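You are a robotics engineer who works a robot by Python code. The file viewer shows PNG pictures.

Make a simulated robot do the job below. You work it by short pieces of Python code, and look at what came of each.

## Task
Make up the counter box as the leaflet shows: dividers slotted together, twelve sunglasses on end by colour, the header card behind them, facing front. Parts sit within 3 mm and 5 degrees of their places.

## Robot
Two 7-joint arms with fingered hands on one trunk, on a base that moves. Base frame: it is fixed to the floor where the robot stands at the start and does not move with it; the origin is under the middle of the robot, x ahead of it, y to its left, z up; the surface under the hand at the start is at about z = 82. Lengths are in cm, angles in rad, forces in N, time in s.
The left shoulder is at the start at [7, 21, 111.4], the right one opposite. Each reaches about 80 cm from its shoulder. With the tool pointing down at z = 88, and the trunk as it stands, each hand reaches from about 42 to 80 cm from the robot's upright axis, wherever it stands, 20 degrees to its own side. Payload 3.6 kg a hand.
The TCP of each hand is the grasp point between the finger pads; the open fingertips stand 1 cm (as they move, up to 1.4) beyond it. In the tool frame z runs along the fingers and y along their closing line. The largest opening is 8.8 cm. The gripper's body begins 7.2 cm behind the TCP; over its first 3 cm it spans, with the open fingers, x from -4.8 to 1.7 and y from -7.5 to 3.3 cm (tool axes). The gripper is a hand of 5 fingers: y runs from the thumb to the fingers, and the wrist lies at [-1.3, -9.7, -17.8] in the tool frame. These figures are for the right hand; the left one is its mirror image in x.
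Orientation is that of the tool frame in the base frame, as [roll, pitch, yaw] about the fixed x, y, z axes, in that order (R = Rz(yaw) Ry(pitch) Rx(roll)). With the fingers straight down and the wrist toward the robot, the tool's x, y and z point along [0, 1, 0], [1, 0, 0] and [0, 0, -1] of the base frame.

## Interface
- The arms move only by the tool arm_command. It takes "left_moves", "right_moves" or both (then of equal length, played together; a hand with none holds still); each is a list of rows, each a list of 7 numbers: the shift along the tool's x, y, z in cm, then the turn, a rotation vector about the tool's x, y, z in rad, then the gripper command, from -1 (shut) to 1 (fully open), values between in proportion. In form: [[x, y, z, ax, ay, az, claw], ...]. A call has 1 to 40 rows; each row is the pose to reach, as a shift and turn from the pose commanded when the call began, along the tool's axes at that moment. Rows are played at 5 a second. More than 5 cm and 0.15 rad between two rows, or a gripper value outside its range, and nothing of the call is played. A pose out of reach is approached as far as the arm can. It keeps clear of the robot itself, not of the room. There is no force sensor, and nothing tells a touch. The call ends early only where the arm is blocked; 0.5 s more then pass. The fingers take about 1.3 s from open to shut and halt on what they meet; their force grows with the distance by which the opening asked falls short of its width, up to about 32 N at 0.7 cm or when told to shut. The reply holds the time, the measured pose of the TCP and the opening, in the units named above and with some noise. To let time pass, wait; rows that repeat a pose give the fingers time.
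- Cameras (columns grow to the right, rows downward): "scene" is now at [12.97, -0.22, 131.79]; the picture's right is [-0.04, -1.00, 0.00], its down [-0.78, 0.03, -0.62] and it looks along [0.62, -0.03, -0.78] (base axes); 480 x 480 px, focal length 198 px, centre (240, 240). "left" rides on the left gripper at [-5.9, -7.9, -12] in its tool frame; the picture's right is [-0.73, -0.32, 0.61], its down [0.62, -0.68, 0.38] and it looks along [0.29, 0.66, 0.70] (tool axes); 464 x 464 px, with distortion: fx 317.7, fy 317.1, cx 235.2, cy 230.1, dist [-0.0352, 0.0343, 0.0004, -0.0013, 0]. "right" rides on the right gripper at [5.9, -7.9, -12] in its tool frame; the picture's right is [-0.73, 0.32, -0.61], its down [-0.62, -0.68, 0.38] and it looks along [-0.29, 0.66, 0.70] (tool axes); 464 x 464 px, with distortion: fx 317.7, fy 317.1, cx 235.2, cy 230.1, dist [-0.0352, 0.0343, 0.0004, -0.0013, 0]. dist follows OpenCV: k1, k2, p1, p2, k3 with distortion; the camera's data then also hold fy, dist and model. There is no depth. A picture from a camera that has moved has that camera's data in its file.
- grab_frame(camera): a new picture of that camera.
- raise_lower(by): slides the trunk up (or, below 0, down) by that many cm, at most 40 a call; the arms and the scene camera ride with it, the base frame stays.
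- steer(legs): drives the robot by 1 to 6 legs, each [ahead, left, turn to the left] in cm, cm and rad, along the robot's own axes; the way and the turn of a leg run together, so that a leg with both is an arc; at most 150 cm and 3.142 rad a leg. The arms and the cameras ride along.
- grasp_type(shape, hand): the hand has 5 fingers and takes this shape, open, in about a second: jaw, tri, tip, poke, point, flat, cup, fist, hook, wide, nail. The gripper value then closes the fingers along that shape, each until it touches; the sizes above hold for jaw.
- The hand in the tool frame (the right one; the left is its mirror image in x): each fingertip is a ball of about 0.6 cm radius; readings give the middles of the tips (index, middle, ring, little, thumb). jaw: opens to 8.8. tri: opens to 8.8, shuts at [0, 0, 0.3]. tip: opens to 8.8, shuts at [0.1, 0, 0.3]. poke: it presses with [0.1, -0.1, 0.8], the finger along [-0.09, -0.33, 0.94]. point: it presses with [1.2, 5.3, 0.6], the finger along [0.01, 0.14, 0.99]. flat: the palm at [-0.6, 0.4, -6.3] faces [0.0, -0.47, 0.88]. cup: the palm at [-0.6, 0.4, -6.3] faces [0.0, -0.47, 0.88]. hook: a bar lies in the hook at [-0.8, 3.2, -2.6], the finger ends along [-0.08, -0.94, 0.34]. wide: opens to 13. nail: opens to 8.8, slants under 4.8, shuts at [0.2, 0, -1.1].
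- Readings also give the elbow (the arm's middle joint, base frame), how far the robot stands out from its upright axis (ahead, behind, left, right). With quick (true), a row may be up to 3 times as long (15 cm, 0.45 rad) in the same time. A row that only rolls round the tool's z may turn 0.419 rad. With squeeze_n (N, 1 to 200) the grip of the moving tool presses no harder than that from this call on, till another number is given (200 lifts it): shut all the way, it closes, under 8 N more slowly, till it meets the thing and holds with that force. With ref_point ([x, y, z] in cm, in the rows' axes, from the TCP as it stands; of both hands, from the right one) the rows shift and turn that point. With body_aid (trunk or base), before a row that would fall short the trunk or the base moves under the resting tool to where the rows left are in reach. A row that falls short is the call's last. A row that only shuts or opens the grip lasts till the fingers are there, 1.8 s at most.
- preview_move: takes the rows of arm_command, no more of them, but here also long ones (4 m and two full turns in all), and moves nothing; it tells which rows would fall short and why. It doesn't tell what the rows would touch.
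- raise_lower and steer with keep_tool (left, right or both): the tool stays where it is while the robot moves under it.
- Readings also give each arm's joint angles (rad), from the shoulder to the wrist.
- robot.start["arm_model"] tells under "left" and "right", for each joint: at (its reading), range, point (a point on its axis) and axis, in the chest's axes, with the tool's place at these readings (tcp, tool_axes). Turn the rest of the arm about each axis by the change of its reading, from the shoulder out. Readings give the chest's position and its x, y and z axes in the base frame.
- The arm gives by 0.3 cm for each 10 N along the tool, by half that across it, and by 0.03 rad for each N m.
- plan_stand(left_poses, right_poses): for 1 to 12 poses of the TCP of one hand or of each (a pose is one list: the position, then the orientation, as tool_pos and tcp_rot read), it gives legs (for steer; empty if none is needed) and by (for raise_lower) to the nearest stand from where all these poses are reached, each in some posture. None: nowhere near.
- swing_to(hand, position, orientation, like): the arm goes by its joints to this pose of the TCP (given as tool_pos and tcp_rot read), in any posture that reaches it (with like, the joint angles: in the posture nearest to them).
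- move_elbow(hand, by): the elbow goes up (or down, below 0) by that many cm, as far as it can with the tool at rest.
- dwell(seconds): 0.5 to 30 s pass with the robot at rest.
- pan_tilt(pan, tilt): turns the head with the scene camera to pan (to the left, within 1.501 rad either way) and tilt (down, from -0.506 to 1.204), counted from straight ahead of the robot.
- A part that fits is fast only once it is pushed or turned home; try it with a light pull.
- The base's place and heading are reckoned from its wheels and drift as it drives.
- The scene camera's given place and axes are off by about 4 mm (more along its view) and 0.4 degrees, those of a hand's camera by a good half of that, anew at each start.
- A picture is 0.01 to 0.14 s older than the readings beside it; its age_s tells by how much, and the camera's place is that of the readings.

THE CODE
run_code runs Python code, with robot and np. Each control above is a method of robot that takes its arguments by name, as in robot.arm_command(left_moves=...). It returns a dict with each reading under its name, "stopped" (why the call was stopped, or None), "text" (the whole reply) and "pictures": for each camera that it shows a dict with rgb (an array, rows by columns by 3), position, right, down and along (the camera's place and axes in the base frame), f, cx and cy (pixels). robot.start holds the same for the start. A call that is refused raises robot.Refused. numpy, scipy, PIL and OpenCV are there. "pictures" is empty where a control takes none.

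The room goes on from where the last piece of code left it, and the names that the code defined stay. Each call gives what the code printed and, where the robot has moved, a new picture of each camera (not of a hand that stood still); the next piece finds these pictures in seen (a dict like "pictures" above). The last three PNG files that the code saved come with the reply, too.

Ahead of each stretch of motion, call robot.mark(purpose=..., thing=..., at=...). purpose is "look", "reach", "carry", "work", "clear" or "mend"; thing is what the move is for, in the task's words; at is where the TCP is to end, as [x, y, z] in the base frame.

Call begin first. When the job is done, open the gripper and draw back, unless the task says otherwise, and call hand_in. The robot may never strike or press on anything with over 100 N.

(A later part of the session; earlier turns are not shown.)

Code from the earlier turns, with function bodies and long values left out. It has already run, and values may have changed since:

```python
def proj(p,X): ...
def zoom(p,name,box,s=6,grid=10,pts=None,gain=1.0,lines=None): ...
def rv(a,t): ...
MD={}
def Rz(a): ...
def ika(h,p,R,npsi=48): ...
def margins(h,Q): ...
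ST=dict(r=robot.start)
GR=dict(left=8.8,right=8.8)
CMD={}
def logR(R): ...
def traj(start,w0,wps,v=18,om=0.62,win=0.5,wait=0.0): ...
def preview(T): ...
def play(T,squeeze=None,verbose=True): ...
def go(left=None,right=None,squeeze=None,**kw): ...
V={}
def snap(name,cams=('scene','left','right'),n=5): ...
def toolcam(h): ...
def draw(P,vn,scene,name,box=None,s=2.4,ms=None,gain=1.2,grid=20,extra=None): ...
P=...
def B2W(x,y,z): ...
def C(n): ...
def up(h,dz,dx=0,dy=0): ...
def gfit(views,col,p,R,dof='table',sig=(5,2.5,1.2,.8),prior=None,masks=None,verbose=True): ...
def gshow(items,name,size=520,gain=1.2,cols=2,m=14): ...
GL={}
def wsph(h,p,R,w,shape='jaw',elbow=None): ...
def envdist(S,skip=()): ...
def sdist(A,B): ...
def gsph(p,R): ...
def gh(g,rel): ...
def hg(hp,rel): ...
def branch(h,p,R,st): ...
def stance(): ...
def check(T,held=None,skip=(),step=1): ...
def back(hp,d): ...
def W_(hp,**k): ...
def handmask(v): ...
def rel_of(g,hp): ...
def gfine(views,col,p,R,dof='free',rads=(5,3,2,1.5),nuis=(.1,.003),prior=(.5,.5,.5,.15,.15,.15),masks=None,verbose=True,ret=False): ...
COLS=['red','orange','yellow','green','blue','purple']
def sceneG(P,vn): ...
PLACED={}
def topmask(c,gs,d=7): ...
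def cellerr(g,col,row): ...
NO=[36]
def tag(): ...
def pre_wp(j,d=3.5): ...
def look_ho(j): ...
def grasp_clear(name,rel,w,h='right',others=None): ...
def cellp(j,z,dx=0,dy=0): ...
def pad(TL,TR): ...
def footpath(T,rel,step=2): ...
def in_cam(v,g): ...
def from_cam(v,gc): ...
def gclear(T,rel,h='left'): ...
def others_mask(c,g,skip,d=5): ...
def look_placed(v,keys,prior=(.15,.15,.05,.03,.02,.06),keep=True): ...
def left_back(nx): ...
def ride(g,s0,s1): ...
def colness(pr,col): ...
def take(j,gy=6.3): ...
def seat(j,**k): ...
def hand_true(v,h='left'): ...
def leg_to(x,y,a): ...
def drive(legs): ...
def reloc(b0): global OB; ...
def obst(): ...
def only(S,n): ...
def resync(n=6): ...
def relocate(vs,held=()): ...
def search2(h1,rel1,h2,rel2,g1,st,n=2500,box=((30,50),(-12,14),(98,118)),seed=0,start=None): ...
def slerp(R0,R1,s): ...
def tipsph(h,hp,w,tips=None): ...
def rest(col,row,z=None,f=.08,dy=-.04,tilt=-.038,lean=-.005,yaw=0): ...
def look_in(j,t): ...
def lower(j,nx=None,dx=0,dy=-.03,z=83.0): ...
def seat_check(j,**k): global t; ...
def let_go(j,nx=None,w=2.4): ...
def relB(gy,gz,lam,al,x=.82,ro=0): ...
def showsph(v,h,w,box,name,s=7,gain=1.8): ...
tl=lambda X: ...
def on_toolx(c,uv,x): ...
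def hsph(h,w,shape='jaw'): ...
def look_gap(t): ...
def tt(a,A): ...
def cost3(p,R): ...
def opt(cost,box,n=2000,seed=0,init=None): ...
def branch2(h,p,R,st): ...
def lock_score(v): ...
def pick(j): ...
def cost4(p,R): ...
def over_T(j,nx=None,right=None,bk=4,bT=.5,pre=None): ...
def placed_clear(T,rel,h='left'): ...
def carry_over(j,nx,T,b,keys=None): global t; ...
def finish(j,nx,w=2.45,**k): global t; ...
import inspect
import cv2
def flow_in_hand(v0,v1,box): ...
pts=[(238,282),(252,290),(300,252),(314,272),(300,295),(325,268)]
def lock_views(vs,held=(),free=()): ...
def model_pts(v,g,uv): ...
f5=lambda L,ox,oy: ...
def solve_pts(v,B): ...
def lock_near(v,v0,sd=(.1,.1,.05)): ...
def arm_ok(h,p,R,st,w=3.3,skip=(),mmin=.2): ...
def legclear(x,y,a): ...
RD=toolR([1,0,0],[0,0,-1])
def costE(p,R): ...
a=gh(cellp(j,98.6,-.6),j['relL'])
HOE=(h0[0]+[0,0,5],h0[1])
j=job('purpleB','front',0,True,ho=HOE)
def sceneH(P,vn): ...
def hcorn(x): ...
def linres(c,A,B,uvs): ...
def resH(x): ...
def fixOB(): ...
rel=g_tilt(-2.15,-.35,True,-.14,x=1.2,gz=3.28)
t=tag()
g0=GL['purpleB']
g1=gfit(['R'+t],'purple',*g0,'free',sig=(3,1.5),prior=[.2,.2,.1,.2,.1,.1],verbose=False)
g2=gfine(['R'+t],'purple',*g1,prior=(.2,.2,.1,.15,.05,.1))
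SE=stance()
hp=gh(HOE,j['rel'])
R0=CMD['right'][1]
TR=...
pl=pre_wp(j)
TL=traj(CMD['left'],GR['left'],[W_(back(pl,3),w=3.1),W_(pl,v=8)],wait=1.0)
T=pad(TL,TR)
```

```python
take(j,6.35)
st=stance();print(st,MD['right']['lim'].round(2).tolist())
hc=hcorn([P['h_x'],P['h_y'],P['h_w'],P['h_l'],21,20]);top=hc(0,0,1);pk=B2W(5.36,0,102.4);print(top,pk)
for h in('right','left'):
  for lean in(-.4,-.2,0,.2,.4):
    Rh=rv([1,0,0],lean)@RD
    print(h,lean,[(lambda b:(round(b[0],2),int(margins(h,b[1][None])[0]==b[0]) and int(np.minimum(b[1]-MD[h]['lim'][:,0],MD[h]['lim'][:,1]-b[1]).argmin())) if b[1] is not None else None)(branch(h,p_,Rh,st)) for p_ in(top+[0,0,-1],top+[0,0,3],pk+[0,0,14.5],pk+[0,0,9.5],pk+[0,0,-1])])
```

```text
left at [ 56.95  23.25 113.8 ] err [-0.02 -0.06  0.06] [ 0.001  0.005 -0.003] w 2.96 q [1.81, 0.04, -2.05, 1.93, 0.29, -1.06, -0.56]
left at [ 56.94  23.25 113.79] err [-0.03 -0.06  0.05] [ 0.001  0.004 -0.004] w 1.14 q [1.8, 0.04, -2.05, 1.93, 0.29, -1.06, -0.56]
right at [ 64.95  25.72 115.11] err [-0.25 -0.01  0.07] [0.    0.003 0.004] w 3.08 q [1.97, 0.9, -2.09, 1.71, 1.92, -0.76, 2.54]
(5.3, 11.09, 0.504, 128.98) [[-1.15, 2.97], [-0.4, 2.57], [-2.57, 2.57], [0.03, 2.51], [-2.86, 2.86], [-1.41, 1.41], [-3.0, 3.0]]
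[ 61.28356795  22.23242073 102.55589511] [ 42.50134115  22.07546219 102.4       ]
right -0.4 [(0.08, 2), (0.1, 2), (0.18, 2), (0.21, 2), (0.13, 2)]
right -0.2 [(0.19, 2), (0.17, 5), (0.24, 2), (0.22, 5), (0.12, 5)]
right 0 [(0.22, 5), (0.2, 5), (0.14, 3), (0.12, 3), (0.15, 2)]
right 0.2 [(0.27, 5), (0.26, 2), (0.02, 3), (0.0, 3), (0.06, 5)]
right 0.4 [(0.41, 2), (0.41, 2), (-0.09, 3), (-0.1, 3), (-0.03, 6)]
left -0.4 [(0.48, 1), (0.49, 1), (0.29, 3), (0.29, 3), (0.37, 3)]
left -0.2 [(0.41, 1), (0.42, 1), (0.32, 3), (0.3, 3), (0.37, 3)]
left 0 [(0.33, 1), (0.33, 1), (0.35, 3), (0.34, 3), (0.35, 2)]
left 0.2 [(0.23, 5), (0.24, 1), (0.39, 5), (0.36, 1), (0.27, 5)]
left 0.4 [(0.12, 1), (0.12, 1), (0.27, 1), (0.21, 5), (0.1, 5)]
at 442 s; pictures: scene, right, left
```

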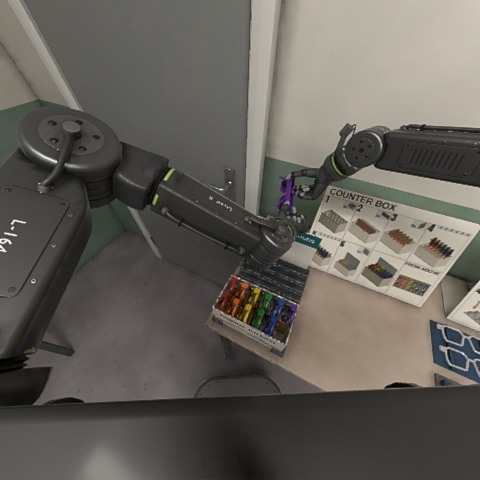

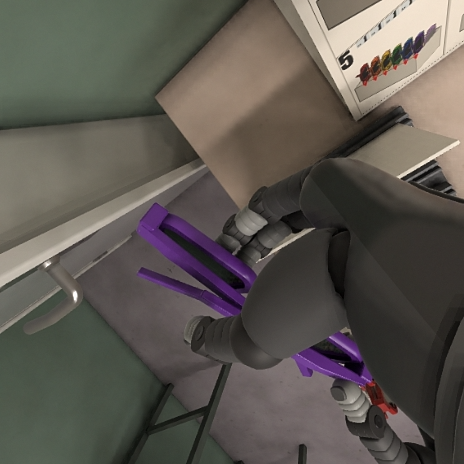

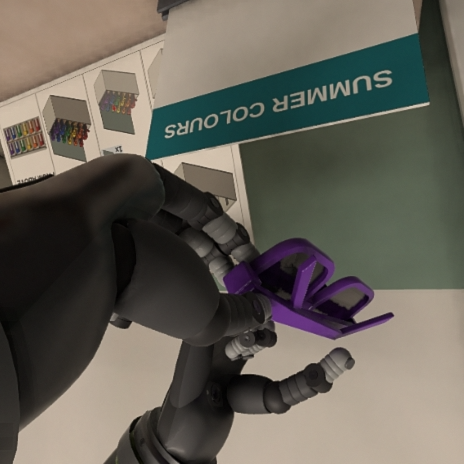

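```python
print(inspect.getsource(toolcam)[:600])
hm=handmask(C('R'+str(NO[0])));dist_hm=cv2.distanceTransform((~hm.astype(bool)).astype(np.uint8),cv2.DIST_L2,3)
cR0=C('R'+str(NO[0]));pr,Rr=V['R'+str(NO[0])]['pose_right']
def cam_at(p,R):
    c=dict(cR0);Q=R@Rr.T;c['position']=p+Q@(cR0['position']-pr)
    for k in('right','down','along'): c[k]=Q@cR0[k]
    return c
TG=np.array([B2W(5.4,-10.6,92.6),B2W(5.4,10.6,92.6),B2W(5.4,-10.5,103),B2W(-5.6,-10.8,92.6),B2W(-2,-9,96.4),B2W(3,-9,96.4),B2W(5.8,-10.8,85)])
Lpl=[gh(cellp(j,z,0),j['relL']) for z in(82.4,98.6)];SLs=[wsph('left',*q,3,'tri',branch('left',*q,st)[2]) for q in Lpl+[(pk+[0,0,z],RD) for z in(-1,14)]]
def costV(p,R):
    c=cam_at(p,R);d=(TG-c['position'])@c['along']
    if d.min()<8: return 50-d.min()*.1,None
    q=proj(c,TG);edge=np.minimum(q,463-q).min()
    if edge<12: return 30+(12-edge)*.01,None
    dm=dist_hm[q[:,1].astype(int),q[:,0].astype(int)].min()
    m,qq,e=branch('right',p,R,st)
    if m<0: return 15-m*.3,None
    S=wsph('right',p,R,3,'tri',e);env=envdist(S)[0];dl=min(sdist(S,x) for x in SLs);ar=np.linalg.norm(logR(R.T@CMD['right'][1]))
    cp=c['position'];cst=-4*min(m,.35)+.05*max(0,15-dm)+.4*max(0,6-env)+.4*max(0,7-dl)+.5*ar+.012*np.linalg.norm(p-CMD['right'][0])+.25*max(0,abs(cp[0]-42)-1)+.05*np.linalg.norm(cp-TG[0])
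    return cst,dict(p=p,R=R,m=round(m,2),dm=dm,env=env,dl=round(dl,1),ar=round(ar,2),cam=cp.round(1),q=qq.round(2))
outs=[opt(costV,[(30,65),(-20,8),(92,120)],n=2500,seed=s) for s in range(5)]
for c,d in outs: print(round(c,2),{k:(np.round(v,1) if k=='p' else v) for k,v in (d or {}).items() if k!='R'})
```

```text
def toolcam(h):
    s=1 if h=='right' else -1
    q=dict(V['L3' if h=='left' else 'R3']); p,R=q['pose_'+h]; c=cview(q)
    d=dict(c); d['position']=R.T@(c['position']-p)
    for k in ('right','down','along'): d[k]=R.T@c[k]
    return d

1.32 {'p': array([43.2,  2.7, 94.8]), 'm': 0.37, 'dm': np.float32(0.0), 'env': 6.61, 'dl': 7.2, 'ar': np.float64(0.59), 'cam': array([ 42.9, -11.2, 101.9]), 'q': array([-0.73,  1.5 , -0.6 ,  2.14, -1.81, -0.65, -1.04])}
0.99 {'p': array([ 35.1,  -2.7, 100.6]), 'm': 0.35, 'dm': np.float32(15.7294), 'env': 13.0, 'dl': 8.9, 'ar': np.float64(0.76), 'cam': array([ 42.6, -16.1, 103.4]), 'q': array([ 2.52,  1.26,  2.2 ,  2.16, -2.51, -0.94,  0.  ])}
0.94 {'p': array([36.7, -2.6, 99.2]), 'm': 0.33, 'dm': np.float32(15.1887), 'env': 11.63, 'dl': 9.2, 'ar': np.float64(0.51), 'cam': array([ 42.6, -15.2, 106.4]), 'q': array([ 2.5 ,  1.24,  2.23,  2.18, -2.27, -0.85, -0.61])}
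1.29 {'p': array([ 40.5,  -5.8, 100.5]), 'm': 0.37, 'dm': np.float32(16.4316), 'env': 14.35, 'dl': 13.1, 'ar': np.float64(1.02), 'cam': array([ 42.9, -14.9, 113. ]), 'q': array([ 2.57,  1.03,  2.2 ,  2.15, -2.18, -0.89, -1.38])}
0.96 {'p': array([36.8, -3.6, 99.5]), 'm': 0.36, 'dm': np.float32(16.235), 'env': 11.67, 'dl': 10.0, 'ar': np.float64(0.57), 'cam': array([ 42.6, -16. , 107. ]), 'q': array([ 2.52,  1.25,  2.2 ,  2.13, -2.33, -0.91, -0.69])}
at 442 s; pictures: none, as the robot has not moved
```

```python
def branch3(h,p,R,st):
    Rb=Rz(st[2]); o=np.array([st[0]+.25,st[1]+.1,st[3]])
    Q,E,W=ika(h,Rb.T@(np.array(p,float)-o),Rb.T@R,36)
    if len(Q)==0: return -9,None,None
    m=margins(h,Q); m[(Q[:,5]>-.05)|(Q[:,1]>1.45)|(Q[:,0]<.5)|(Q[:,2]>-.8)|(Q[:,4]<-.6)]=-9; m=np.minimum(m,-Q[:,5]+.1)
    i=m.argmax(); return float(m[i]),Q[i],Rb@E[i]+o
_b=branch;branch=branch3
outs=[opt(costV,[(30,65),(-25,8),(90,120)],n=3000,seed=s) for s in range(6)]
branch=_b
for c,d in outs: print(round(c,2),{k:(np.round(v,1) if k=='p' else v) for k,v in (d or {}).items() if k!='R'})
```

```text
1.76 {'p': array([47.4,  4.4, 96.9]), 'm': 0.35, 'dm': np.float32(50.502617), 'env': 6.14, 'dl': 7.1, 'ar': np.float64(2.76), 'cam': array([ 44. ,  -0.3, 111.4]), 'q': array([ 1.19,  1.44, -1.64,  2.17,  1.6 , -0.86, -0.32])}
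1.87 {'p': array([47.1,  2.8, 95.6]), 'm': 0.37, 'dm': np.float32(38.88111), 'env': 6.16, 'dl': 6.9, 'ar': np.float64(2.85), 'cam': array([ 44.1,  -2. , 110.2]), 'q': array([ 0.97,  1.44, -1.45,  2.14,  1.62, -0.9 , -0.47])}
2.59 {'p': array([48.3, -0.2, 99.3]), 'm': 0.23, 'dm': np.float32(20.125202), 'env': 8.35, 'dl': 6.9, 'ar': np.float64(2.87), 'cam': array([ 44.2,  -4.5, 113.7]), 'q': array([ 1.71,  1.45, -2.08,  2.28,  1.49, -1.13, -0.76])}
1.8 {'p': array([47.6,  4.1, 97.1]), 'm': 0.32, 'dm': np.float32(57.22272), 'env': 6.28, 'dl': 7.0, 'ar': np.float64(2.79), 'cam': array([ 43.7,  -0.2, 111.6]), 'q': array([ 1.26,  1.44, -1.7 ,  2.19,  1.54, -0.88, -0.28])}
1.76 {'p': array([47.3,  3.7, 96.8]), 'm': 0.35, 'dm': np.float32(50.916916), 'env': 6.45, 'dl': 7.4, 'ar': np.float64(2.72), 'cam': array([ 44.1,  -0.5, 111.5]), 'q': array([ 1.14,  1.45, -1.6 ,  2.16,  1.6 , -0.88, -0.29])}
2.47 {'p': array([ 47.4,   6. , 107.3]), 'm': 0.24, 'dm': np.float32(22.92), 'env': 10.73, 'dl': 7.0, 'ar': np.float64(2.7), 'cam': array([ 43.9,   2.3, 122.1]), 'q': array([ 1.36,  1.44, -1.45,  2.27,  1.73, -1.16, -0.09])}
at 442 s; pictures: none, as the robot has not moved
```

```python
def costV2(p,R):
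    c=cam_at(p,R);d=(TG-c['position'])@c['along']
    if d.min()<8: return 50-d.min()*.1,None
    q=proj(c,TG);edge=np.minimum(q,463-q).min()
    if edge<12: return 30+(12-edge)*.01,None
    dm=dist_hm[q[:,1].astype(int),q[:,0].astype(int)]
    m,qq,e=branch3('right',p,R,st)
    if m<0: return 15-m*.3,None
    S=wsph('right',p,R,3,'tri',e);env=envdist(S)[0];dl=min(sdist(S,x) for x in SLs);ar=np.linalg.norm(logR(R.T@CMD['right'][1]))
    cp=c['position'];cst=-4*min(m,.3)+.03*np.maximum(0,10-dm).sum()+.4*max(0,6-env)+.4*max(0,7-dl)+.9*ar+.012*np.linalg.norm(p-CMD['right'][0])+.03*abs(cp[0]-42)+.04*np.linalg.norm(cp-TG[0])
    return cst,dict(p=p,R=R,m=round(m,2),dm=dm.round(),env=env,dl=round(dl,1),ar=round(ar,2),cam=cp.round(1),q=qq.round(2))
outs=[opt(costV2,[(35,68),(-25,10),(90,120)],n=3000,seed=s) for s in range(6)]
for c,d in outs: print(round(c,2),{k:(np.round(v,1) if k=='p' else v) for k,v in (d or {}).items() if k!='R'})
```

```text
1.78 {'p': array([ 49.3,   8.1, 104.1]), 'm': 0.41, 'dm': array([11., 15., 81., 97., 79., 56., 12.], dtype=float32), 'env': 6.49, 'dl': 7.6, 'ar': np.float64(1.29), 'cam': array([ 53.4,   6.7, 119.1]), 'q': array([ 1.77,  1.43, -2.08,  2.1 ,  1.84, -0.94,  1.05])}
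2.06 {'p': array([ 50.6,  10. , 106.1]), 'm': 0.32, 'dm': array([ 84.,  85.,   0.,  35.,  10.,  27., 162.], dtype=float32), 'env': 9.36, 'dl': 7.0, 'ar': np.float64(1.12), 'cam': array([ 61.1,  -1.3, 108.3]), 'q': array([ 1.07,  1.45, -1.46,  1.91,  2.53, -1.1 ,  2.5 ])}
2.19 {'p': array([ 52.2,  10. , 108.3]), 'm': 0.31, 'dm': array([122.,  21.,  24., 117.,  77.,  74., 113.], dtype=float32), 'env': 8.63, 'dl': 7.6, 'ar': np.float64(1.61), 'cam': array([ 58. ,  -3.5, 113.6]), 'q': array([ 0.85,  1.45, -1.  ,  2.04,  2.24, -1.11, -2.7 ])}
1.62 {'p': array([49.1,  6.5, 98.4]), 'm': 0.46, 'dm': array([ 21.,  10.,  15., 100.,  63.,  82.,   9.], dtype=float32), 'env': 7.73, 'dl': 8.2, 'ar': np.float64(1.16), 'cam': array([ 55.1,   2. , 112.1]), 'q': array([ 1.52,  1.44, -2.1 ,  1.93,  2.22, -0.73,  0.64])}
1.63 {'p': array([48.8,  7.6, 98.1]), 'm': 0.57, 'dm': array([18., 25., 15., 87., 53., 84., 11.], dtype=float32), 'env': 6.65, 'dl': 7.7, 'ar': np.float64(1.26), 'cam': array([ 54.5,   3.5, 112.1]), 'q': array([ 0.7 ,  1.4 , -1.19,  1.93,  2.02, -0.84,  0.7 ])}
2.37 {'p': array([ 53.1,  10. , 110. ]), 'm': 0.31, 'dm': array([122.,  19.,  44., 123.,  86.,  83.,  91.], dtype=float32), 'env': 9.13, 'dl': 8.0, 'ar': np.float64(1.7), 'cam': array([ 58.9,  -3. , 116.3]), 'q': array([ 2.08,  1.36, -2.26,  1.99,  2.41, -1.1 , -2.65])}
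at 442 s; pictures: none, as the robot has not moved
```

```python
RV=(outs[3][1]['p']+[0,-2,.5],outs[3][1]['R']);print(costV2(*RV)[1]['dm'],branch3('right',*RV,st)[:2])
a=gh(cellp(j,98.6,-.6),j['relL'])
T,b=over_T(j,None,bk=5,bT=.6,right=[dict(p=[57,5,112],R=slerp(CMD['right'][1],RV[1],.6)),W_(RV)],pre=[dict(p=[49,21,115.5],R=slerp(CMD['left'][1],a[1],.25)),dict(p=[40,15,114],R=slerp(CMD['left'][1],a[1],.7))])
check(T,held={'left':j['relL']},skip=('boxfill',))
print(gclear(T,j['relL']));print(placed_clear(T,j['relL']));footpath(T,j['relL']);preview(T)
print([envdist(gsph(*hg(x[:2],j['relL'])),('boxfill','box'))[0] for x in T['left']])
print([round(branch3('right',*x[:2],st)[0],2) for x in T['right']]);print([round(branch('left',*x[:2],st)[0],2) for x in T['left']])
```

```text
Traceback (most recent call last):
  File "code240", line 2, in <module>
    RV=(outs[3][1]['p']+[0,-2,.5],outs[3][1]['R']);print(costV2(*RV)[1]['dm'],branch3('right',*RV,st)[:2])
                                                         ~~~~~~~~~~~~~~^^^^^^
TypeError: 'NoneType' object is not subscriptable
at 442 s; pictures: none, as the robot has not moved
```

```python
RV=(outs[3][1]['p']+[1.5,-1.5,.5],outs[3][1]['R']);print(branch('right',*RV,st)[:2],proj(cam_at(*RV),TG).round())
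a=gh(cellp(j,98.6,-.6),j['relL'])
T,b=over_T(j,None,bk=5,bT=.6,right=[dict(p=[59,6,112],R=slerp(CMD['right'][1],RV[1],.6)),W_(RV)],pre=[dict(p=[49,21,115.5],R=slerp(CMD['left'][1],a[1],.25)),dict(p=[40,15,114],R=slerp(CMD['left'][1],a[1],.7))])
check(T,held={'left':j['relL']},skip=('boxfill',))
print(gclear(T,j['relL']));print(placed_clear(T,j['relL']));footpath(T,j['relL']);preview(T)
print([envdist(gsph(*hg(x[:2],j['relL'])),('boxfill','box'))[0] for x in T['left']])
print([round(branch3('right',*x[:2],st)[0],2) for x in T['right']]);print([round(branch('left',*x[:2],st)[0],2) for x in T['left']])
```

```text
(0.5011743378198168, array([ 0.40018053,  1.43886284, -0.85884512,  1.87019285,  2.09416131,
       -0.91254566,  0.68755918])) [[145. 312.]
 [  5. 187.]
 [  2. 359.]
 [ 94. 416.]
 [ 55. 390.]
 [ 81. 338.]
 [199. 293.]]
23 rows {'left env': (9.25, 'header:2', 0), 'left margin': (0.36, '', 0), 'right env': (6.17, 'header:1', 11), 'right margin': (0.34, '', 10), 'hands': (3.18, '', 0), 'glasses env': (0.24, 'box:0', 22), 'glasses-other hand': (0.07, '', 0)}
[0.47, 0.58, 1.11, 2.68, 4.89, 6.92, 8.94, 10.93, 12.8, 13.94, 14.14, 13.61, 13.1, 12.71, 12.5, 12.64, 13.37, 14.04, 14.45, 14.45, 14.39, 14.42, 14.44]
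[22.7, 22.7, 22.4, 21.6, 20.3, 19.1, 18.1, 17.3, 16.1, 14.1, 11.9, 9.8, 7.7, 6.1, 4.9, 3.8, 3.7, 3.0, 2.6, 1.7, 0.9, 1.0, 0.9]
[ 69.5  27.7 115. ] [ 69.   27.6 114.8] [ 65.6  27.4 113.3] [ 60.7  26.6 111.1] [ 56.3  25.  108.2] [ 51.7  22.8 105.4] [ 46.8  20.1 103. ] [ 41.8  17.5 100.9] [36.8 14.9 99.3] [34.  13.2 97.3] [34.  13.  94.5] [34.  13.  93.4] 
23 rows: every row is in reach
left fingertips at the last pose, as now bent (base frame): [[34.5, 11.3, 106.3], [35.9, 11.4, 106.3], [37.2, 13.1, 112.1], [38.2, 13.0, 112.5], [35.1, 13.8, 106.3]]
right fingertips at the last pose, as now bent (base frame): [[51.7, 6.4, 97.6], [51.3, 5.3, 96.7], [53.3, 0.6, 99.9], [53.3, -0.5, 99.7], [48.9, 4.3, 100.4]]
[9.27, 9.27, 9.35, 9.34, 8.89, 7.79, 6.86, 6.49, 6.8, 7.39, 8.71, 10.56, 12.73, 15.05, 15.99, 15.82, 16.09, 15.87, 14.74, 13.29, 11.99, 11.2, 10.89]
[0.43, 0.45, 0.48, 0.54, 0.55, 0.48, 0.43, 0.41, 0.38, 0.08, -0.38, -0.32, -0.14, -0.32, -0.22, -0.18, -0.18, -0.18, -0.18, -0.18, -0.18, -0.18, -0.18]
[0.36, 0.36, 0.37, 0.37, 0.38, 0.4, 0.41, 0.4, 0.41, 0.42, 0.43, 0.45, 0.46, 0.46, 0.47, 0.47, 0.47, 0.47, 0.47, 0.48, 0.49, 0.49, 0.49]
at 442 s; pictures: scene
```

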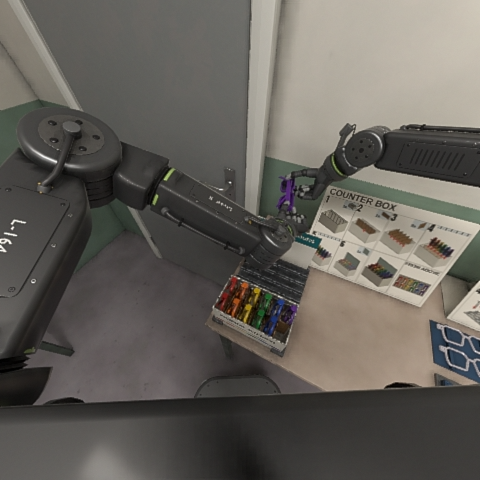

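```python
def branch3(h,p,R,st):
    Rb=Rz(st[2]); o=np.array([st[0]+.25,st[1]+.1,st[3]])
    Q,E,W=ika(h,Rb.T@(np.array(p,float)-o),Rb.T@R,48)
    if len(Q)==0: return -9,None,None
    m=margins(h,Q); m[(Q[:,5]>-.05)|(Q[:,1]>1.28)|(Q[:,0]<.4)|(Q[:,2]>-.8)|(Q[:,4]<-.6)]=-9; m=np.minimum(m,-Q[:,5]+.1)
    i=m.argmax(); return float(m[i]),Q[i],Rb@E[i]+o
outs=[opt(costV2,[(35,68),(-25,6),(90,120)],n=2500,seed=s,init=RV if s<2 else None) for s in range(6)]
for c,d in outs: print(round(c,2),{k:(np.round(v,1) if k=='p' else v) for k,v in (d or {}).items() if k!='R'})
```

```text
1.65 {'p': array([50.5,  5.2, 94.1]), 'm': 0.33, 'dm': array([11., 37., 12., 51., 81., 74.,  7.], dtype=float32), 'env': 6.63, 'dl': 11.2, 'ar': np.float64(0.89), 'cam': array([ 61. ,  -2.4, 102.6]), 'q': array([ 0.46,  1.25, -1.1 ,  1.5 ,  2.53, -1.08,  0.61])}
1.88 {'p': array([50.5,  6. , 97.1]), 'm': 0.35, 'dm': array([28., 34., 11., 67., 82., 75.,  7.], dtype=float32), 'env': 6.88, 'dl': 10.4, 'ar': np.float64(1.17), 'cam': array([ 60.4,   1.9, 108.5]), 'q': array([ 1.28,  1.26, -1.91,  1.59,  2.51, -1.05,  0.45])}
2.47 {'p': array([ 60.1,   6. , 109.1]), 'm': 0.3, 'dm': array([59., 13., 50., 73., 53., 79., 16.], dtype=float32), 'env': 6.17, 'dl': 19.3, 'ar': np.float64(1.3), 'cam': array([ 64.7,   3.6, 123.9]), 'q': array([ 2.  ,  1.26, -2.24,  1.62,  2.28, -1.12,  0.62])}
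2.6 {'p': array([54.3,  6. , 99. ]), 'm': 0.34, 'dm': array([ 16.,   0.,  11., 113.,  77.,  12.,  43.], dtype=float32), 'env': 6.87, 'dl': 7.9, 'ar': np.float64(2.04), 'cam': array([ 52.1,  -2.3, 112. ]), 'q': array([ 1.8 ,  1.24, -2.19,  2.17,  1.46, -0.98, -1.48])}
2.75 {'p': array([ 51.7,   5.6, 102.5]), 'm': 0.31, 'dm': array([ 51.,  10.,  50., 170., 131.,  70.,  57.], dtype=float32), 'env': 7.71, 'dl': 7.0, 'ar': np.float64(2.6), 'cam': array([4.850e+01, 1.000e-01, 1.167e+02]), 'q': array([ 1.94,  1.18, -2.22,  2.16,  1.67, -1.1 , -0.97])}
2.19 {'p': array([48.5,  5. , 95.7]), 'm': 0.34, 'dm': array([ 50., 147.,  33.,  28.,  24.,  78.,  14.], dtype=float32), 'env': 6.82, 'dl': 9.5, 'ar': np.float64(1.89), 'cam': array([ 53.7,  -1.6, 108.8]), 'q': array([ 0.48,  1.28, -0.99,  1.66,  2.31, -1.07, -0.28])}
at 442 s; pictures: none, as the robot has not moved
```

```python
RV=(outs[0][1]['p']+[0,-.7,.5],outs[0][1]['R']);print(branch3('right',*RV,st)[:2],proj(cam_at(*RV),TG).round().tolist())
T,b=over_T(j,None,bk=5,bT=.6,right=[dict(p=[59,5,110],R=slerp(CMD['right'][1],RV[1],.5)),W_(RV)],pre=[dict(p=[49,21,115.5],R=slerp(CMD['left'][1],a[1],.25)),dict(p=[40,15,114],R=slerp(CMD['left'][1],a[1],.7))])
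check(T,held={'left':j['relL']},skip=('boxfill',))
print(gclear(T,j['relL']));preview(T)
print([round(branch3('right',*x[:2],st)[0],2) for x in T['right']]);print([envdist(wsph('right',*x[:2],3,'tri'))[0] for x in T['right']])
```

```text
(0.31922877302642805, array([ 0.41720388,  1.26741076, -1.04800971,  1.50888451,  2.52470222,
       -1.09449123,  0.61791625])) [[168.0, 314.0], [44.0, 223.0], [21.0, 420.0], [179.0, 397.0], [128.0, 393.0], [118.0, 355.0], [233.0, 265.0]]
23 rows {'left env': (9.25, 'header:2', 0), 'left margin': (0.36, '', 0), 'right env': (6.08, 'header:6', 7), 'right margin': (0.28, '', 15), 'hands': (3.18, '', 0), 'glasses env': (0.24, 'box:0', 22), 'glasses-other hand': (0.07, '', 0)}
[0.47, 0.58, 1.13, 2.79, 5.14, 7.27, 9.69, 12.09, 14.07, 15.04, 15.09, 14.64, 14.28, 13.92, 13.8, 13.93, 14.51, 15.18, 15.52, 15.37, 15.2, 15.16, 15.15]
23 rows: every row is in reach
left fingertips at the last pose, as now bent (base frame): [[34.5, 11.3, 106.3], [35.9, 11.4, 106.3], [37.2, 13.1, 112.1], [38.2, 13.0, 112.5], [35.1, 13.8, 106.3]]
right fingertips at the last pose, as now bent (base frame): [[51.2, 5.8, 92.9], [50.2, 5.0, 92.3], [52.2, -0.4, 93.8], [51.9, -1.5, 93.6], [49.6, 3.9, 96.6]]
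[0.46, 0.48, 0.48, 0.52, 0.55, 0.57, 0.14, -0.25, -0.52, -9.0, -0.55, -9.0, -9.0, -0.27, -0.1, 0.32, 0.32, 0.32, 0.32, 0.32, 0.32, 0.32, 0.32]
[9.3, 9.61, 10.1, 10.2, 9.54, 8.14, 6.82, 6.16, 6.49, 6.44, 6.4, 7.18, 8.12, 8.91, 7.91, 7.13, 7.13, 7.13, 7.13, 7.13, 7.13, 7.13, 7.13]
at 442 s; pictures: scene
```

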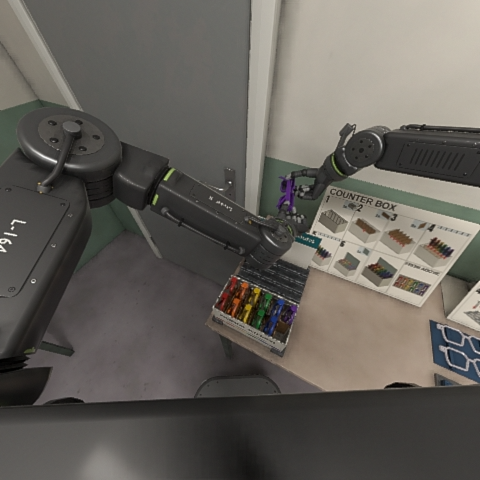

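```python
def follow(h,tr,st,q):
    q=np.array(q);out=[]
    Rb=Rz(st[2]); o=np.array([st[0]+.25,st[1]+.1,st[3]])
    for p,R,w in tr:
        Q,E,W=ika(h,Rb.T@(p-o),Rb.T@R,240);m=margins(h,Q);c=np.sum((Q-q)**2,1)+8*np.maximum(0,.3-m)**2;i=c.argmin();out.append((Q[i].round(2).tolist(),round(float(np.abs(Q[i]-q).max()),2),(Rb@E[i]+o).round().tolist()));q=Q[i]
    return out
for o in follow('right',T['right'],st,ST['r']['right_joint angles'])[::2]: print(o)
```

```text
([1.96, 0.91, -2.08, 1.71, 1.92, -0.76, 2.53], 0.01, [50.0, -14.0, 136.0])
([1.99, 0.98, -2.08, 1.74, 1.94, -0.79, 2.49], 0.04, [49.0, -16.0, 136.0])
([2.01, 1.12, -2.1, 1.8, 1.99, -0.81, 2.33], 0.11, [47.0, -20.0, 134.0])
([1.98, 1.33, -2.13, 1.85, 2.14, -0.83, 1.95], 0.21, [44.0, -25.0, 131.0])
([1.93, 1.49, -2.17, 1.82, 2.32, -0.91, 1.52], 0.2, [41.0, -28.0, 129.0])
([1.79, 1.51, -2.23, 1.76, 2.53, -0.93, 1.1], 0.21, [40.0, -28.0, 128.0])
([1.34, 1.41, -2.0, 1.65, 2.73, -0.94, 0.7], 0.32, [42.0, -27.0, 126.0])
([0.88, 1.32, -1.62, 1.53, 2.72, -1.02, 0.52], 0.22, [43.0, -25.0, 122.0])
([0.65, 1.29, -1.34, 1.51, 2.63, -1.06, 0.55], 0.08, [42.0, -26.0, 120.0])
([0.53, 1.28, -1.19, 1.51, 2.58, -1.07, 0.58], 0.08, [41.0, -26.0, 120.0])
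([0.53, 1.28, -1.19, 1.51, 2.58, -1.07, 0.58], 0.0, [41.0, -26.0, 120.0])
([0.53, 1.28, -1.19, 1.51, 2.58, -1.07, 0.58], 0.0, [41.0, -26.0, 120.0])
at 442 s; pictures: none, as the robot has not moved
```

```python
carry_over(j,None,T,b,keys=[('blue','front'),('purple','back'),('blue','back')])
```

```text
left at [ 35.18  12.62 106.55] err [ 0.08 -0.11 -0.09] [-0.003  0.004  0.001] w 1.11 q [1.45, 0.18, -1.61, 2.02, 1.61, -0.94, -0.29]
right at [50.53  4.46 94.64] err [ 0.07 -0.06  0.06] [ 0.003 -0.002 -0.006] w 3.08 q [1.05, 1.3, -1.85, 1.52, 2.81, -1.0, 0.43]
L127 [ 0.06 -0.03 -0.02] [ 0.001 -0.002  0.001] [77, 77, 77, 77, 77, 77, 77]
fine purple [ 31.48  11.81 100.46] [1.253 1.217 1.184] n [(205, 0.81)] med 0.34 sd [0.016 0.026 0.061 0.003 0.003 0.009] nuis []
gfit  foot [-0.54 -0.08 10.9 ] mid [-0.35 -0.14 10.89] turn [ 0.5  1.6 -0.3] deg
gfine foot [-0.69  0.02 11.03] mid [-0.43 -0.05 11.03] turn [ 0.6  2.1 -1.5] deg
[1.05 6.3  3.37] [-0.037  0.026 -0.01 ]
blue front foot [ 0.11 -0.25 -0.02] mid [-0.16 -0.11 -0.03] turn [-1.1 -2.2 -2.5] deg
purple back foot [ 0.24 -0.22 -0.03] mid [-0.26 -0.2  -0.05] turn [-0.1 -4.1 -0.3] deg
blue back foot [ 0.15 -0.01 -0.03] mid [-0.28 -0.07 -0.04] turn [ 0.6 -3.5 -0.9] deg
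at 447 s; pictures: scene, right, left, a.png
```

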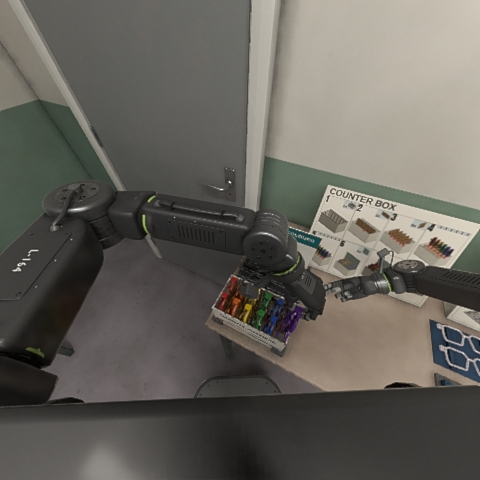

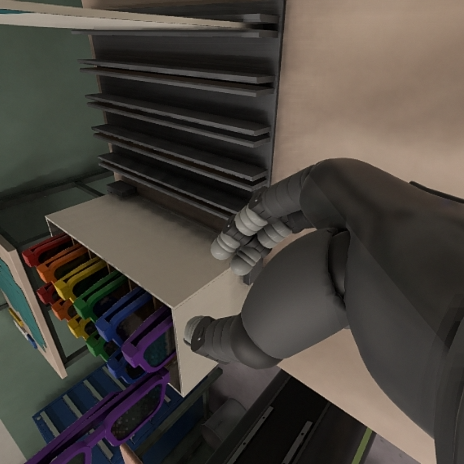

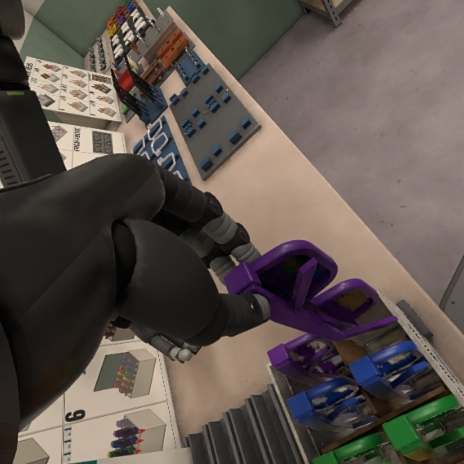

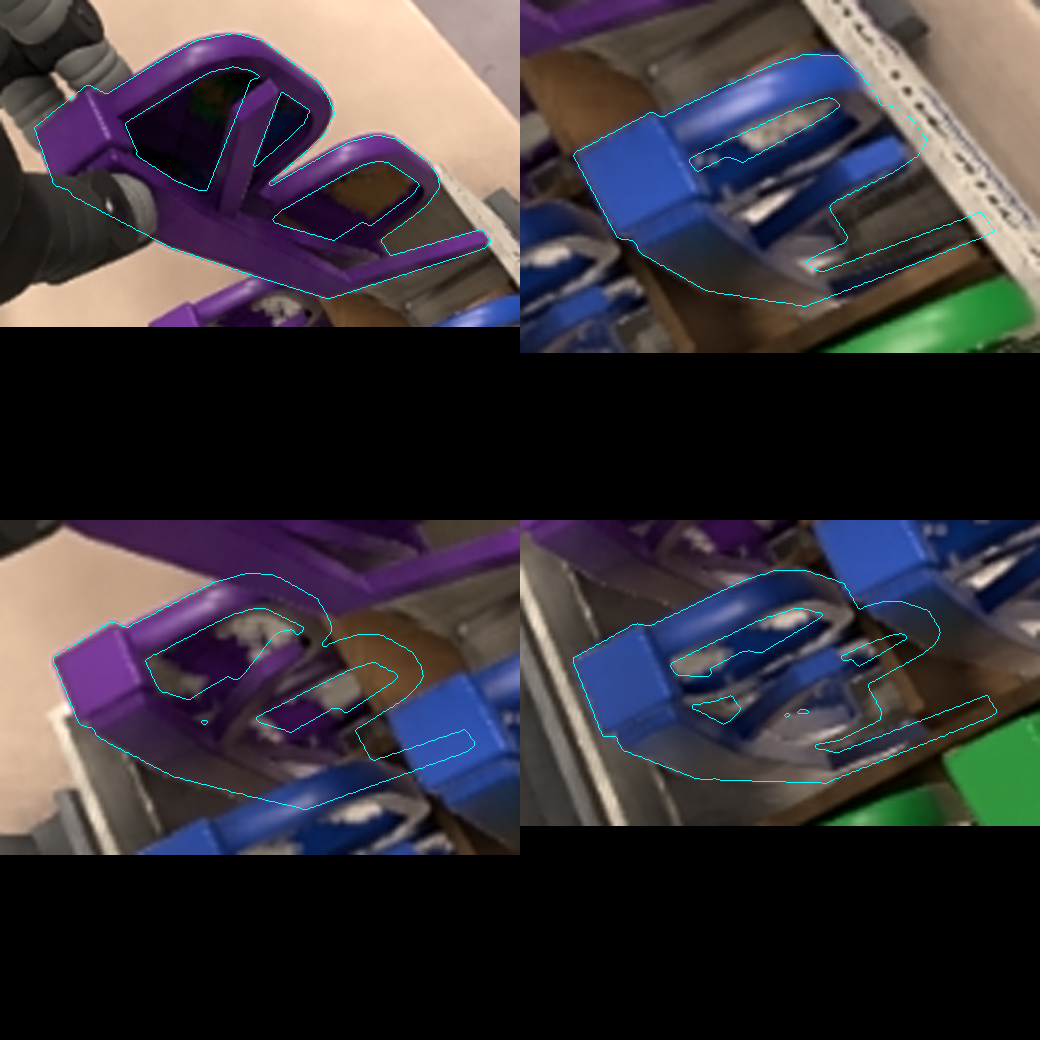

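```python
lock_views(['R'+t],[j['g']])
draw(P,'R'+t,sceneG,'b.png',(10,170,260,464),4)
same=[PLACED['purple','back']]
g=gfine(['L'+t,'R'+t],'purple',*j['g'],prior=(.15,.15,.1,.05,.05,.04),nuis=(.05,.001),rads=(5,4,3,2,1.5),masks=[topmask(C('L'+t),same),topmask(C('R'+t),same)]);print(cellerr(g,'purple','front'))
it=look_placed('R'+t,[(c_,'back') for c_ in COLS[::-1]],keep=False)
gshow([('L'+t,*g),('R'+t,*g)]+it[:2],'a.png',m=8,gain=1.7)
```

```text
R127 [-0.14 -0.03  0.08] [-0.002 -0.001 -0.001] [76, 76, 76, 74, 89, 116, 74]
fine purple [ 31.48  11.78 100.43] [1.249 1.225 1.189] n [(206, 0.8), (155, 0.97)] med 0.38 sd [0.014 0.02  0.043 0.002 0.003 0.007] nuis [-0.007  0.024  0.023  0.     0.    -0.   ]
foot [-0.7  0.  11. ] mid [-0.44 -0.06 10.99] turn [ 0.5  2.2 -0.9] deg
purple back foot [ 0.23 -0.15 -0.01] mid [-0.28 -0.15 -0.03] turn [ 0.  -4.2 -1.1] deg
blue back foot [ 0.17 -0.   -0.01] mid [-0.28 -0.04 -0.02] turn [ 0.3 -3.7 -0.9] deg
green back foot [ 0.21  0.01 -0.03] mid [-0.29  0.05 -0.05] turn [-0.3 -4.1 -2.4] deg
yellow back foot [ 0.21 -0.16 -0.02] mid [-0.25 -0.08 -0.04] turn [-0.6 -3.8  0.4] deg
orange back foot [ 0.24 -0.   -0.04] mid [-0.2   0.08 -0.06] turn [-0.6 -3.6 -1.8] deg
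red back foot [ 0.08 -0.13 -0.02] mid [-0.24  0.   -0.03] turn [-1.1 -2.6 -0.4] deg
at 447 s; pictures: b.png, a.png
```

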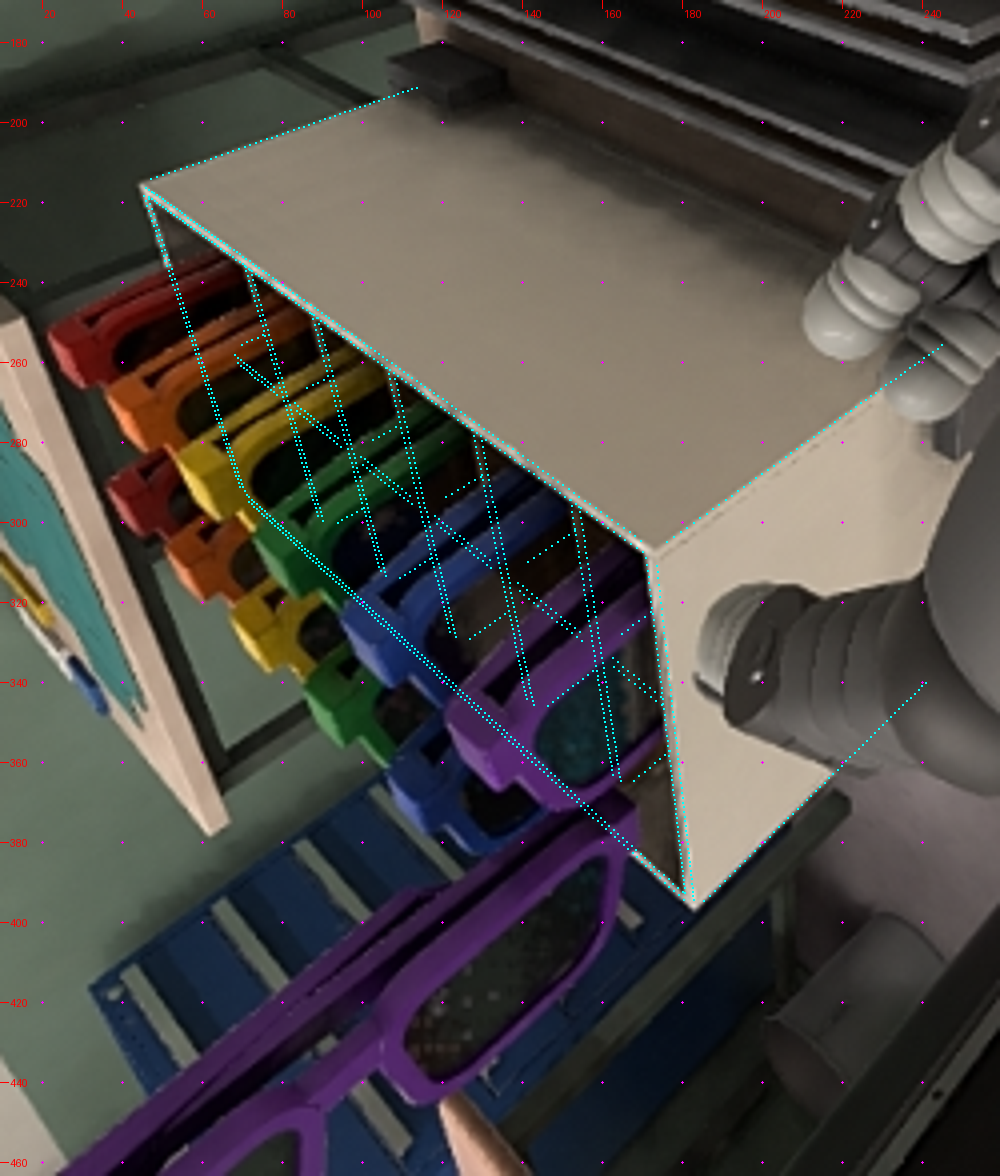

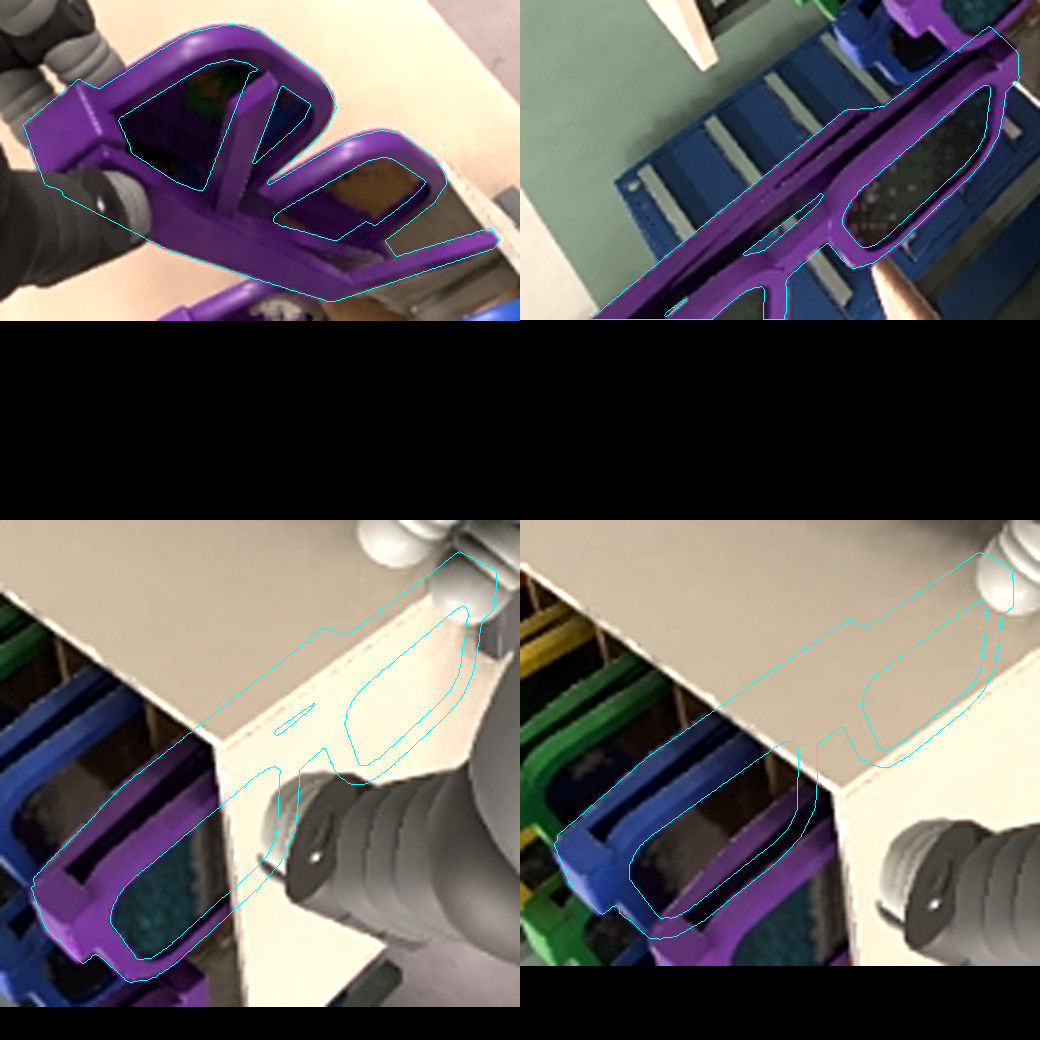

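```python
j['g']=g;j['relL2']=rel_of(g,CMD['left'])
rel=j['relL2'];H=lambda z,d=0,e=0:gh(cellp(j,z,d,e),rel)
TL=traj(CMD['left'],GR['left'],[W_(H(93.2,.02),v=2.5,om=.12),W_(H(89.5,.02),v=5),W_(H(83,.04,-.02),v=8)],win=.3)
footpath({'left':TL},rel,1)
robot.mark(purpose='carry',thing=j['thing'],at=H(P['zs'])[0].round(1).tolist())
j['gc']=in_cam(j['v'],j['g']);tprev=t
play({'left':TL})
t=tag();snap(t,('left','right'));it0=look_in(j,t)
print(flow_in_hand('L'+tprev,'L'+t,pts));print(cellerr(hg(CMD['left'],j['relL2']),'purple','front'))
it=look_placed('L'+t,[('blue','front')],keep=False)
lock_views(['R'+t],[j['g']])
g=gfine(['L'+t,'R'+t],'purple',*it0[0][1:],prior=(.08,.15,.05,.02,.015,.02),nuis=(.05,.001),rads=(5,4,3,2,1.5),masks=[others_mask(C(v_+t),j['g'],('purple','front')) for v_ in 'LR']);print(cellerr(g,'purple','front'))
gshow([('L'+t,*g),('R'+t,*g)],'a.png',m=6,gain=1.7)
```

```text
[33.6 13.  93.4] [33.9 13.  93.3] [34.1 13.  92.9] [34.1 13.  92. ] [34.1 13.  91.1] [34.1 13.  90.2] [34.2 13.  89.1] [34.2 13.  87.7] [34.2 13.  86.2] [34.2 13.  84.7] [34.2 13.  83.5] [34.2 13.  83. ] 
left at [35.45 12.75 96.32] err [ 0.11 -0.09  0.04] [-0.001  0.002 -0.001] w 1.19 q [1.28, 0.18, -1.79, 1.93, 1.37, -0.78, -0.34]
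L128 [ 0.04  0.02 -0.02] [-0.002 -0.002  0.001] [37, 37, 37, 37, 10, 37, 39]
unmoved foot [ 0.16 -0.01  0.57] mid [ 0.13 -0.04  0.57] turn [ 0.2 -0.3  0.1] deg
fine purple [32.11 11.63 89.94] [1.196 1.224 1.228] n [(77, 0.5)] med 0.31 sd [0.047 0.04  0.043 0.007 0.009 0.014] nuis []
now     foot [ 0.17 -0.14  0.58] mid [ 0.15 -0.14  0.58] turn [ 0.  -0.2  1. ] deg
[(np.float64(0.5), np.float64(0.25), 0.89), (np.float64(0.75), np.float64(-0.5), 0.97), (np.float64(-1.0), np.float64(-1.0), 0.97), (np.float64(0.5), np.float64(-2.0), 0.81), (np.float64(-0.75), np.float64(0.25), 0.56), (np.float64(-0.5), np.float64(1.5), 0.64)]
foot [ 0.04 -0.02  0.58] mid [ 0.04 -0.02  0.58] turn [0. 0. 0.] deg
blue front foot [ 0.28 -0.35 -0.02] mid [-0.13 -0.16 -0.04] turn [-1.5 -3.4 -1.3] deg
R128 [-0.12 -0.04  0.06] [-0.002 -0.001  0.   ] [39, 39, 39, 39, 47, 47, 39]
fine purple [32.12 11.6  89.97] [1.185 1.239 1.238] n [(77, 0.5), (31, 1.0)] med 0.28 sd [0.046 0.035 0.037 0.006 0.009 0.01 ] nuis [-0.001 -0.009 -0.033 -0.    -0.     0.   ]
foot [ 0.16 -0.15  0.61] mid [ 0.14 -0.13  0.61] turn [-0.2 -0.2  2.1] deg
at 450 s; pictures: scene, left, a.png
```

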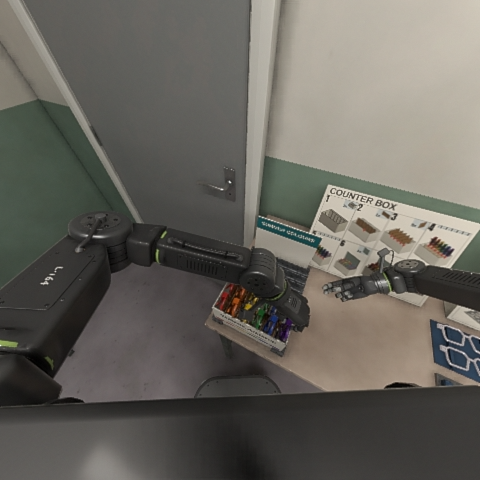

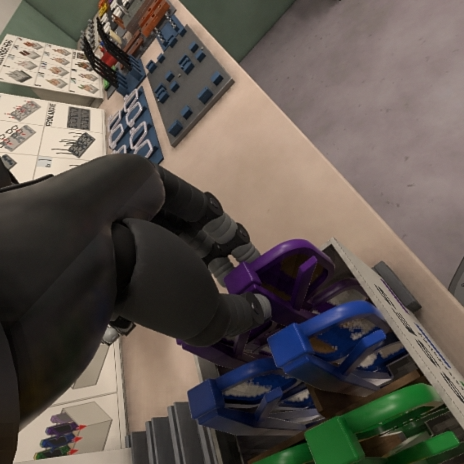

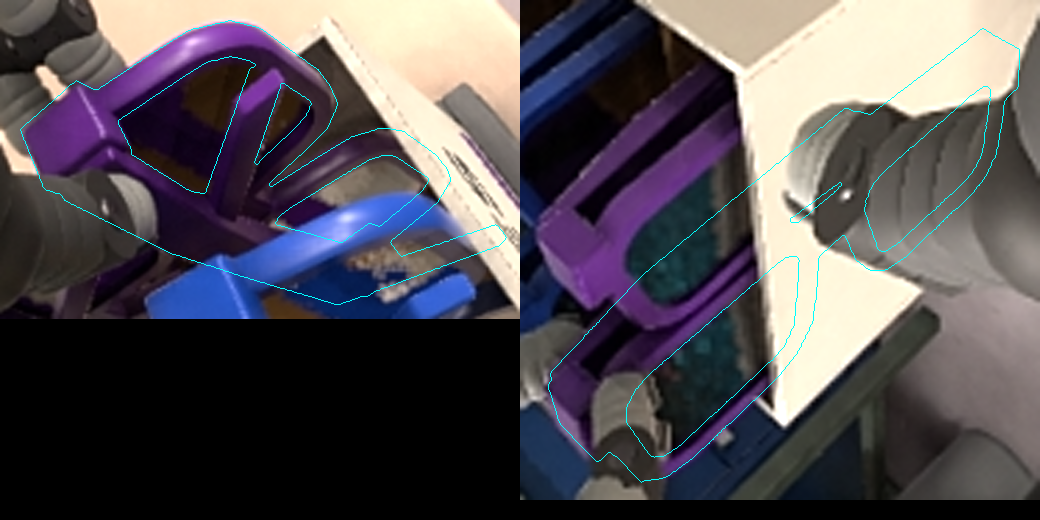

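```python
g0=it0[0][1:];gm=((g0[0]+g[0])/2,slerp(g0[1],g[1],.5));rel=rel_of(gm,CMD['left']);gc=in_cam('L'+t,gm);tprev=t
tg=rest('purple','front',P['zs']-.0,f=.16,dy=-.07,tilt=-.028,lean=-.005,yaw=.02);hp=gh(tg,rel);print((hp[0]-CMD['left'][0]).round(2))
go(left=[W_(hp,v=2.5,om=.12)],win=.2)
t=tag();snap(t,('left','right'));lock_views(['L'+t,'R'+t],[tg]);g=from_cam('L'+t,gc);print(cellerr(g,'purple','front'))
print(flow_in_hand('L'+tprev,'L'+t,pts))
it=look_placed('L'+t,[('blue','front')],keep=False)
g=gfine(['R'+t,'L'+t],'purple',*g,prior=(.1,.15,.1,.02,.015,.02),nuis=(.08,.001),rads=(5,4,3,2,1.5),masks=[others_mask(C(v_+t),g,('purple','front')) for v_ in 'RL']);print(cellerr(g,'purple','front'))
```

```text
[-0.33  0.07 -0.59]
left at [34.98 12.81 95.78] err [-0.03 -0.1   0.09] [ 0.002  0.003 -0.002] w 1.2 q [1.28, 0.2, -1.82, 1.95, 1.32, -0.76, -0.31]
L129 [ 0.08 -0.01  0.04] [-0.    -0.001  0.   ] [33, 33, 33, 33, 2, 33, 33]
R129 [-0.12 -0.03  0.07] [-0.003 -0.001  0.   ] [42, 42, 42, 42, 47, 48, 42]
foot [0.01 0.   0.16] mid [-0.16  0.05  0.16] turn [-0.4 -1.4  1. ] deg
[(np.float64(-0.25), np.float64(-0.25), 0.98), (np.float64(0.0), np.float64(0.0), 0.99), (np.float64(-0.5), np.float64(0.25), 1.0), (np.float64(-0.25), np.float64(0.25), 0.99), (np.float64(-0.25), np.float64(0.0), 0.8), (np.float64(0.75), np.float64(-2.25), 0.68)]
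blue front foot [ 0.11 -0.09 -0.02] mid [-0.15 -0.07 -0.02] turn [-0.2 -2.2 -0.6] deg
fine purple [31.85 11.69 89.47] [1.158 1.23  1.243] n [(21, 1.0), (73, 0.58)] med 0.29 sd [0.067 0.046 0.063 0.006 0.01  0.011] nuis [-0.014  0.01  -0.007  0.     0.    -0.   ]
foot [ 0.04 -0.13  0.15] mid [-0.14 -0.03  0.15] turn [-0.8 -1.4  2.2] deg
at 451 s; pictures: scene, left
```

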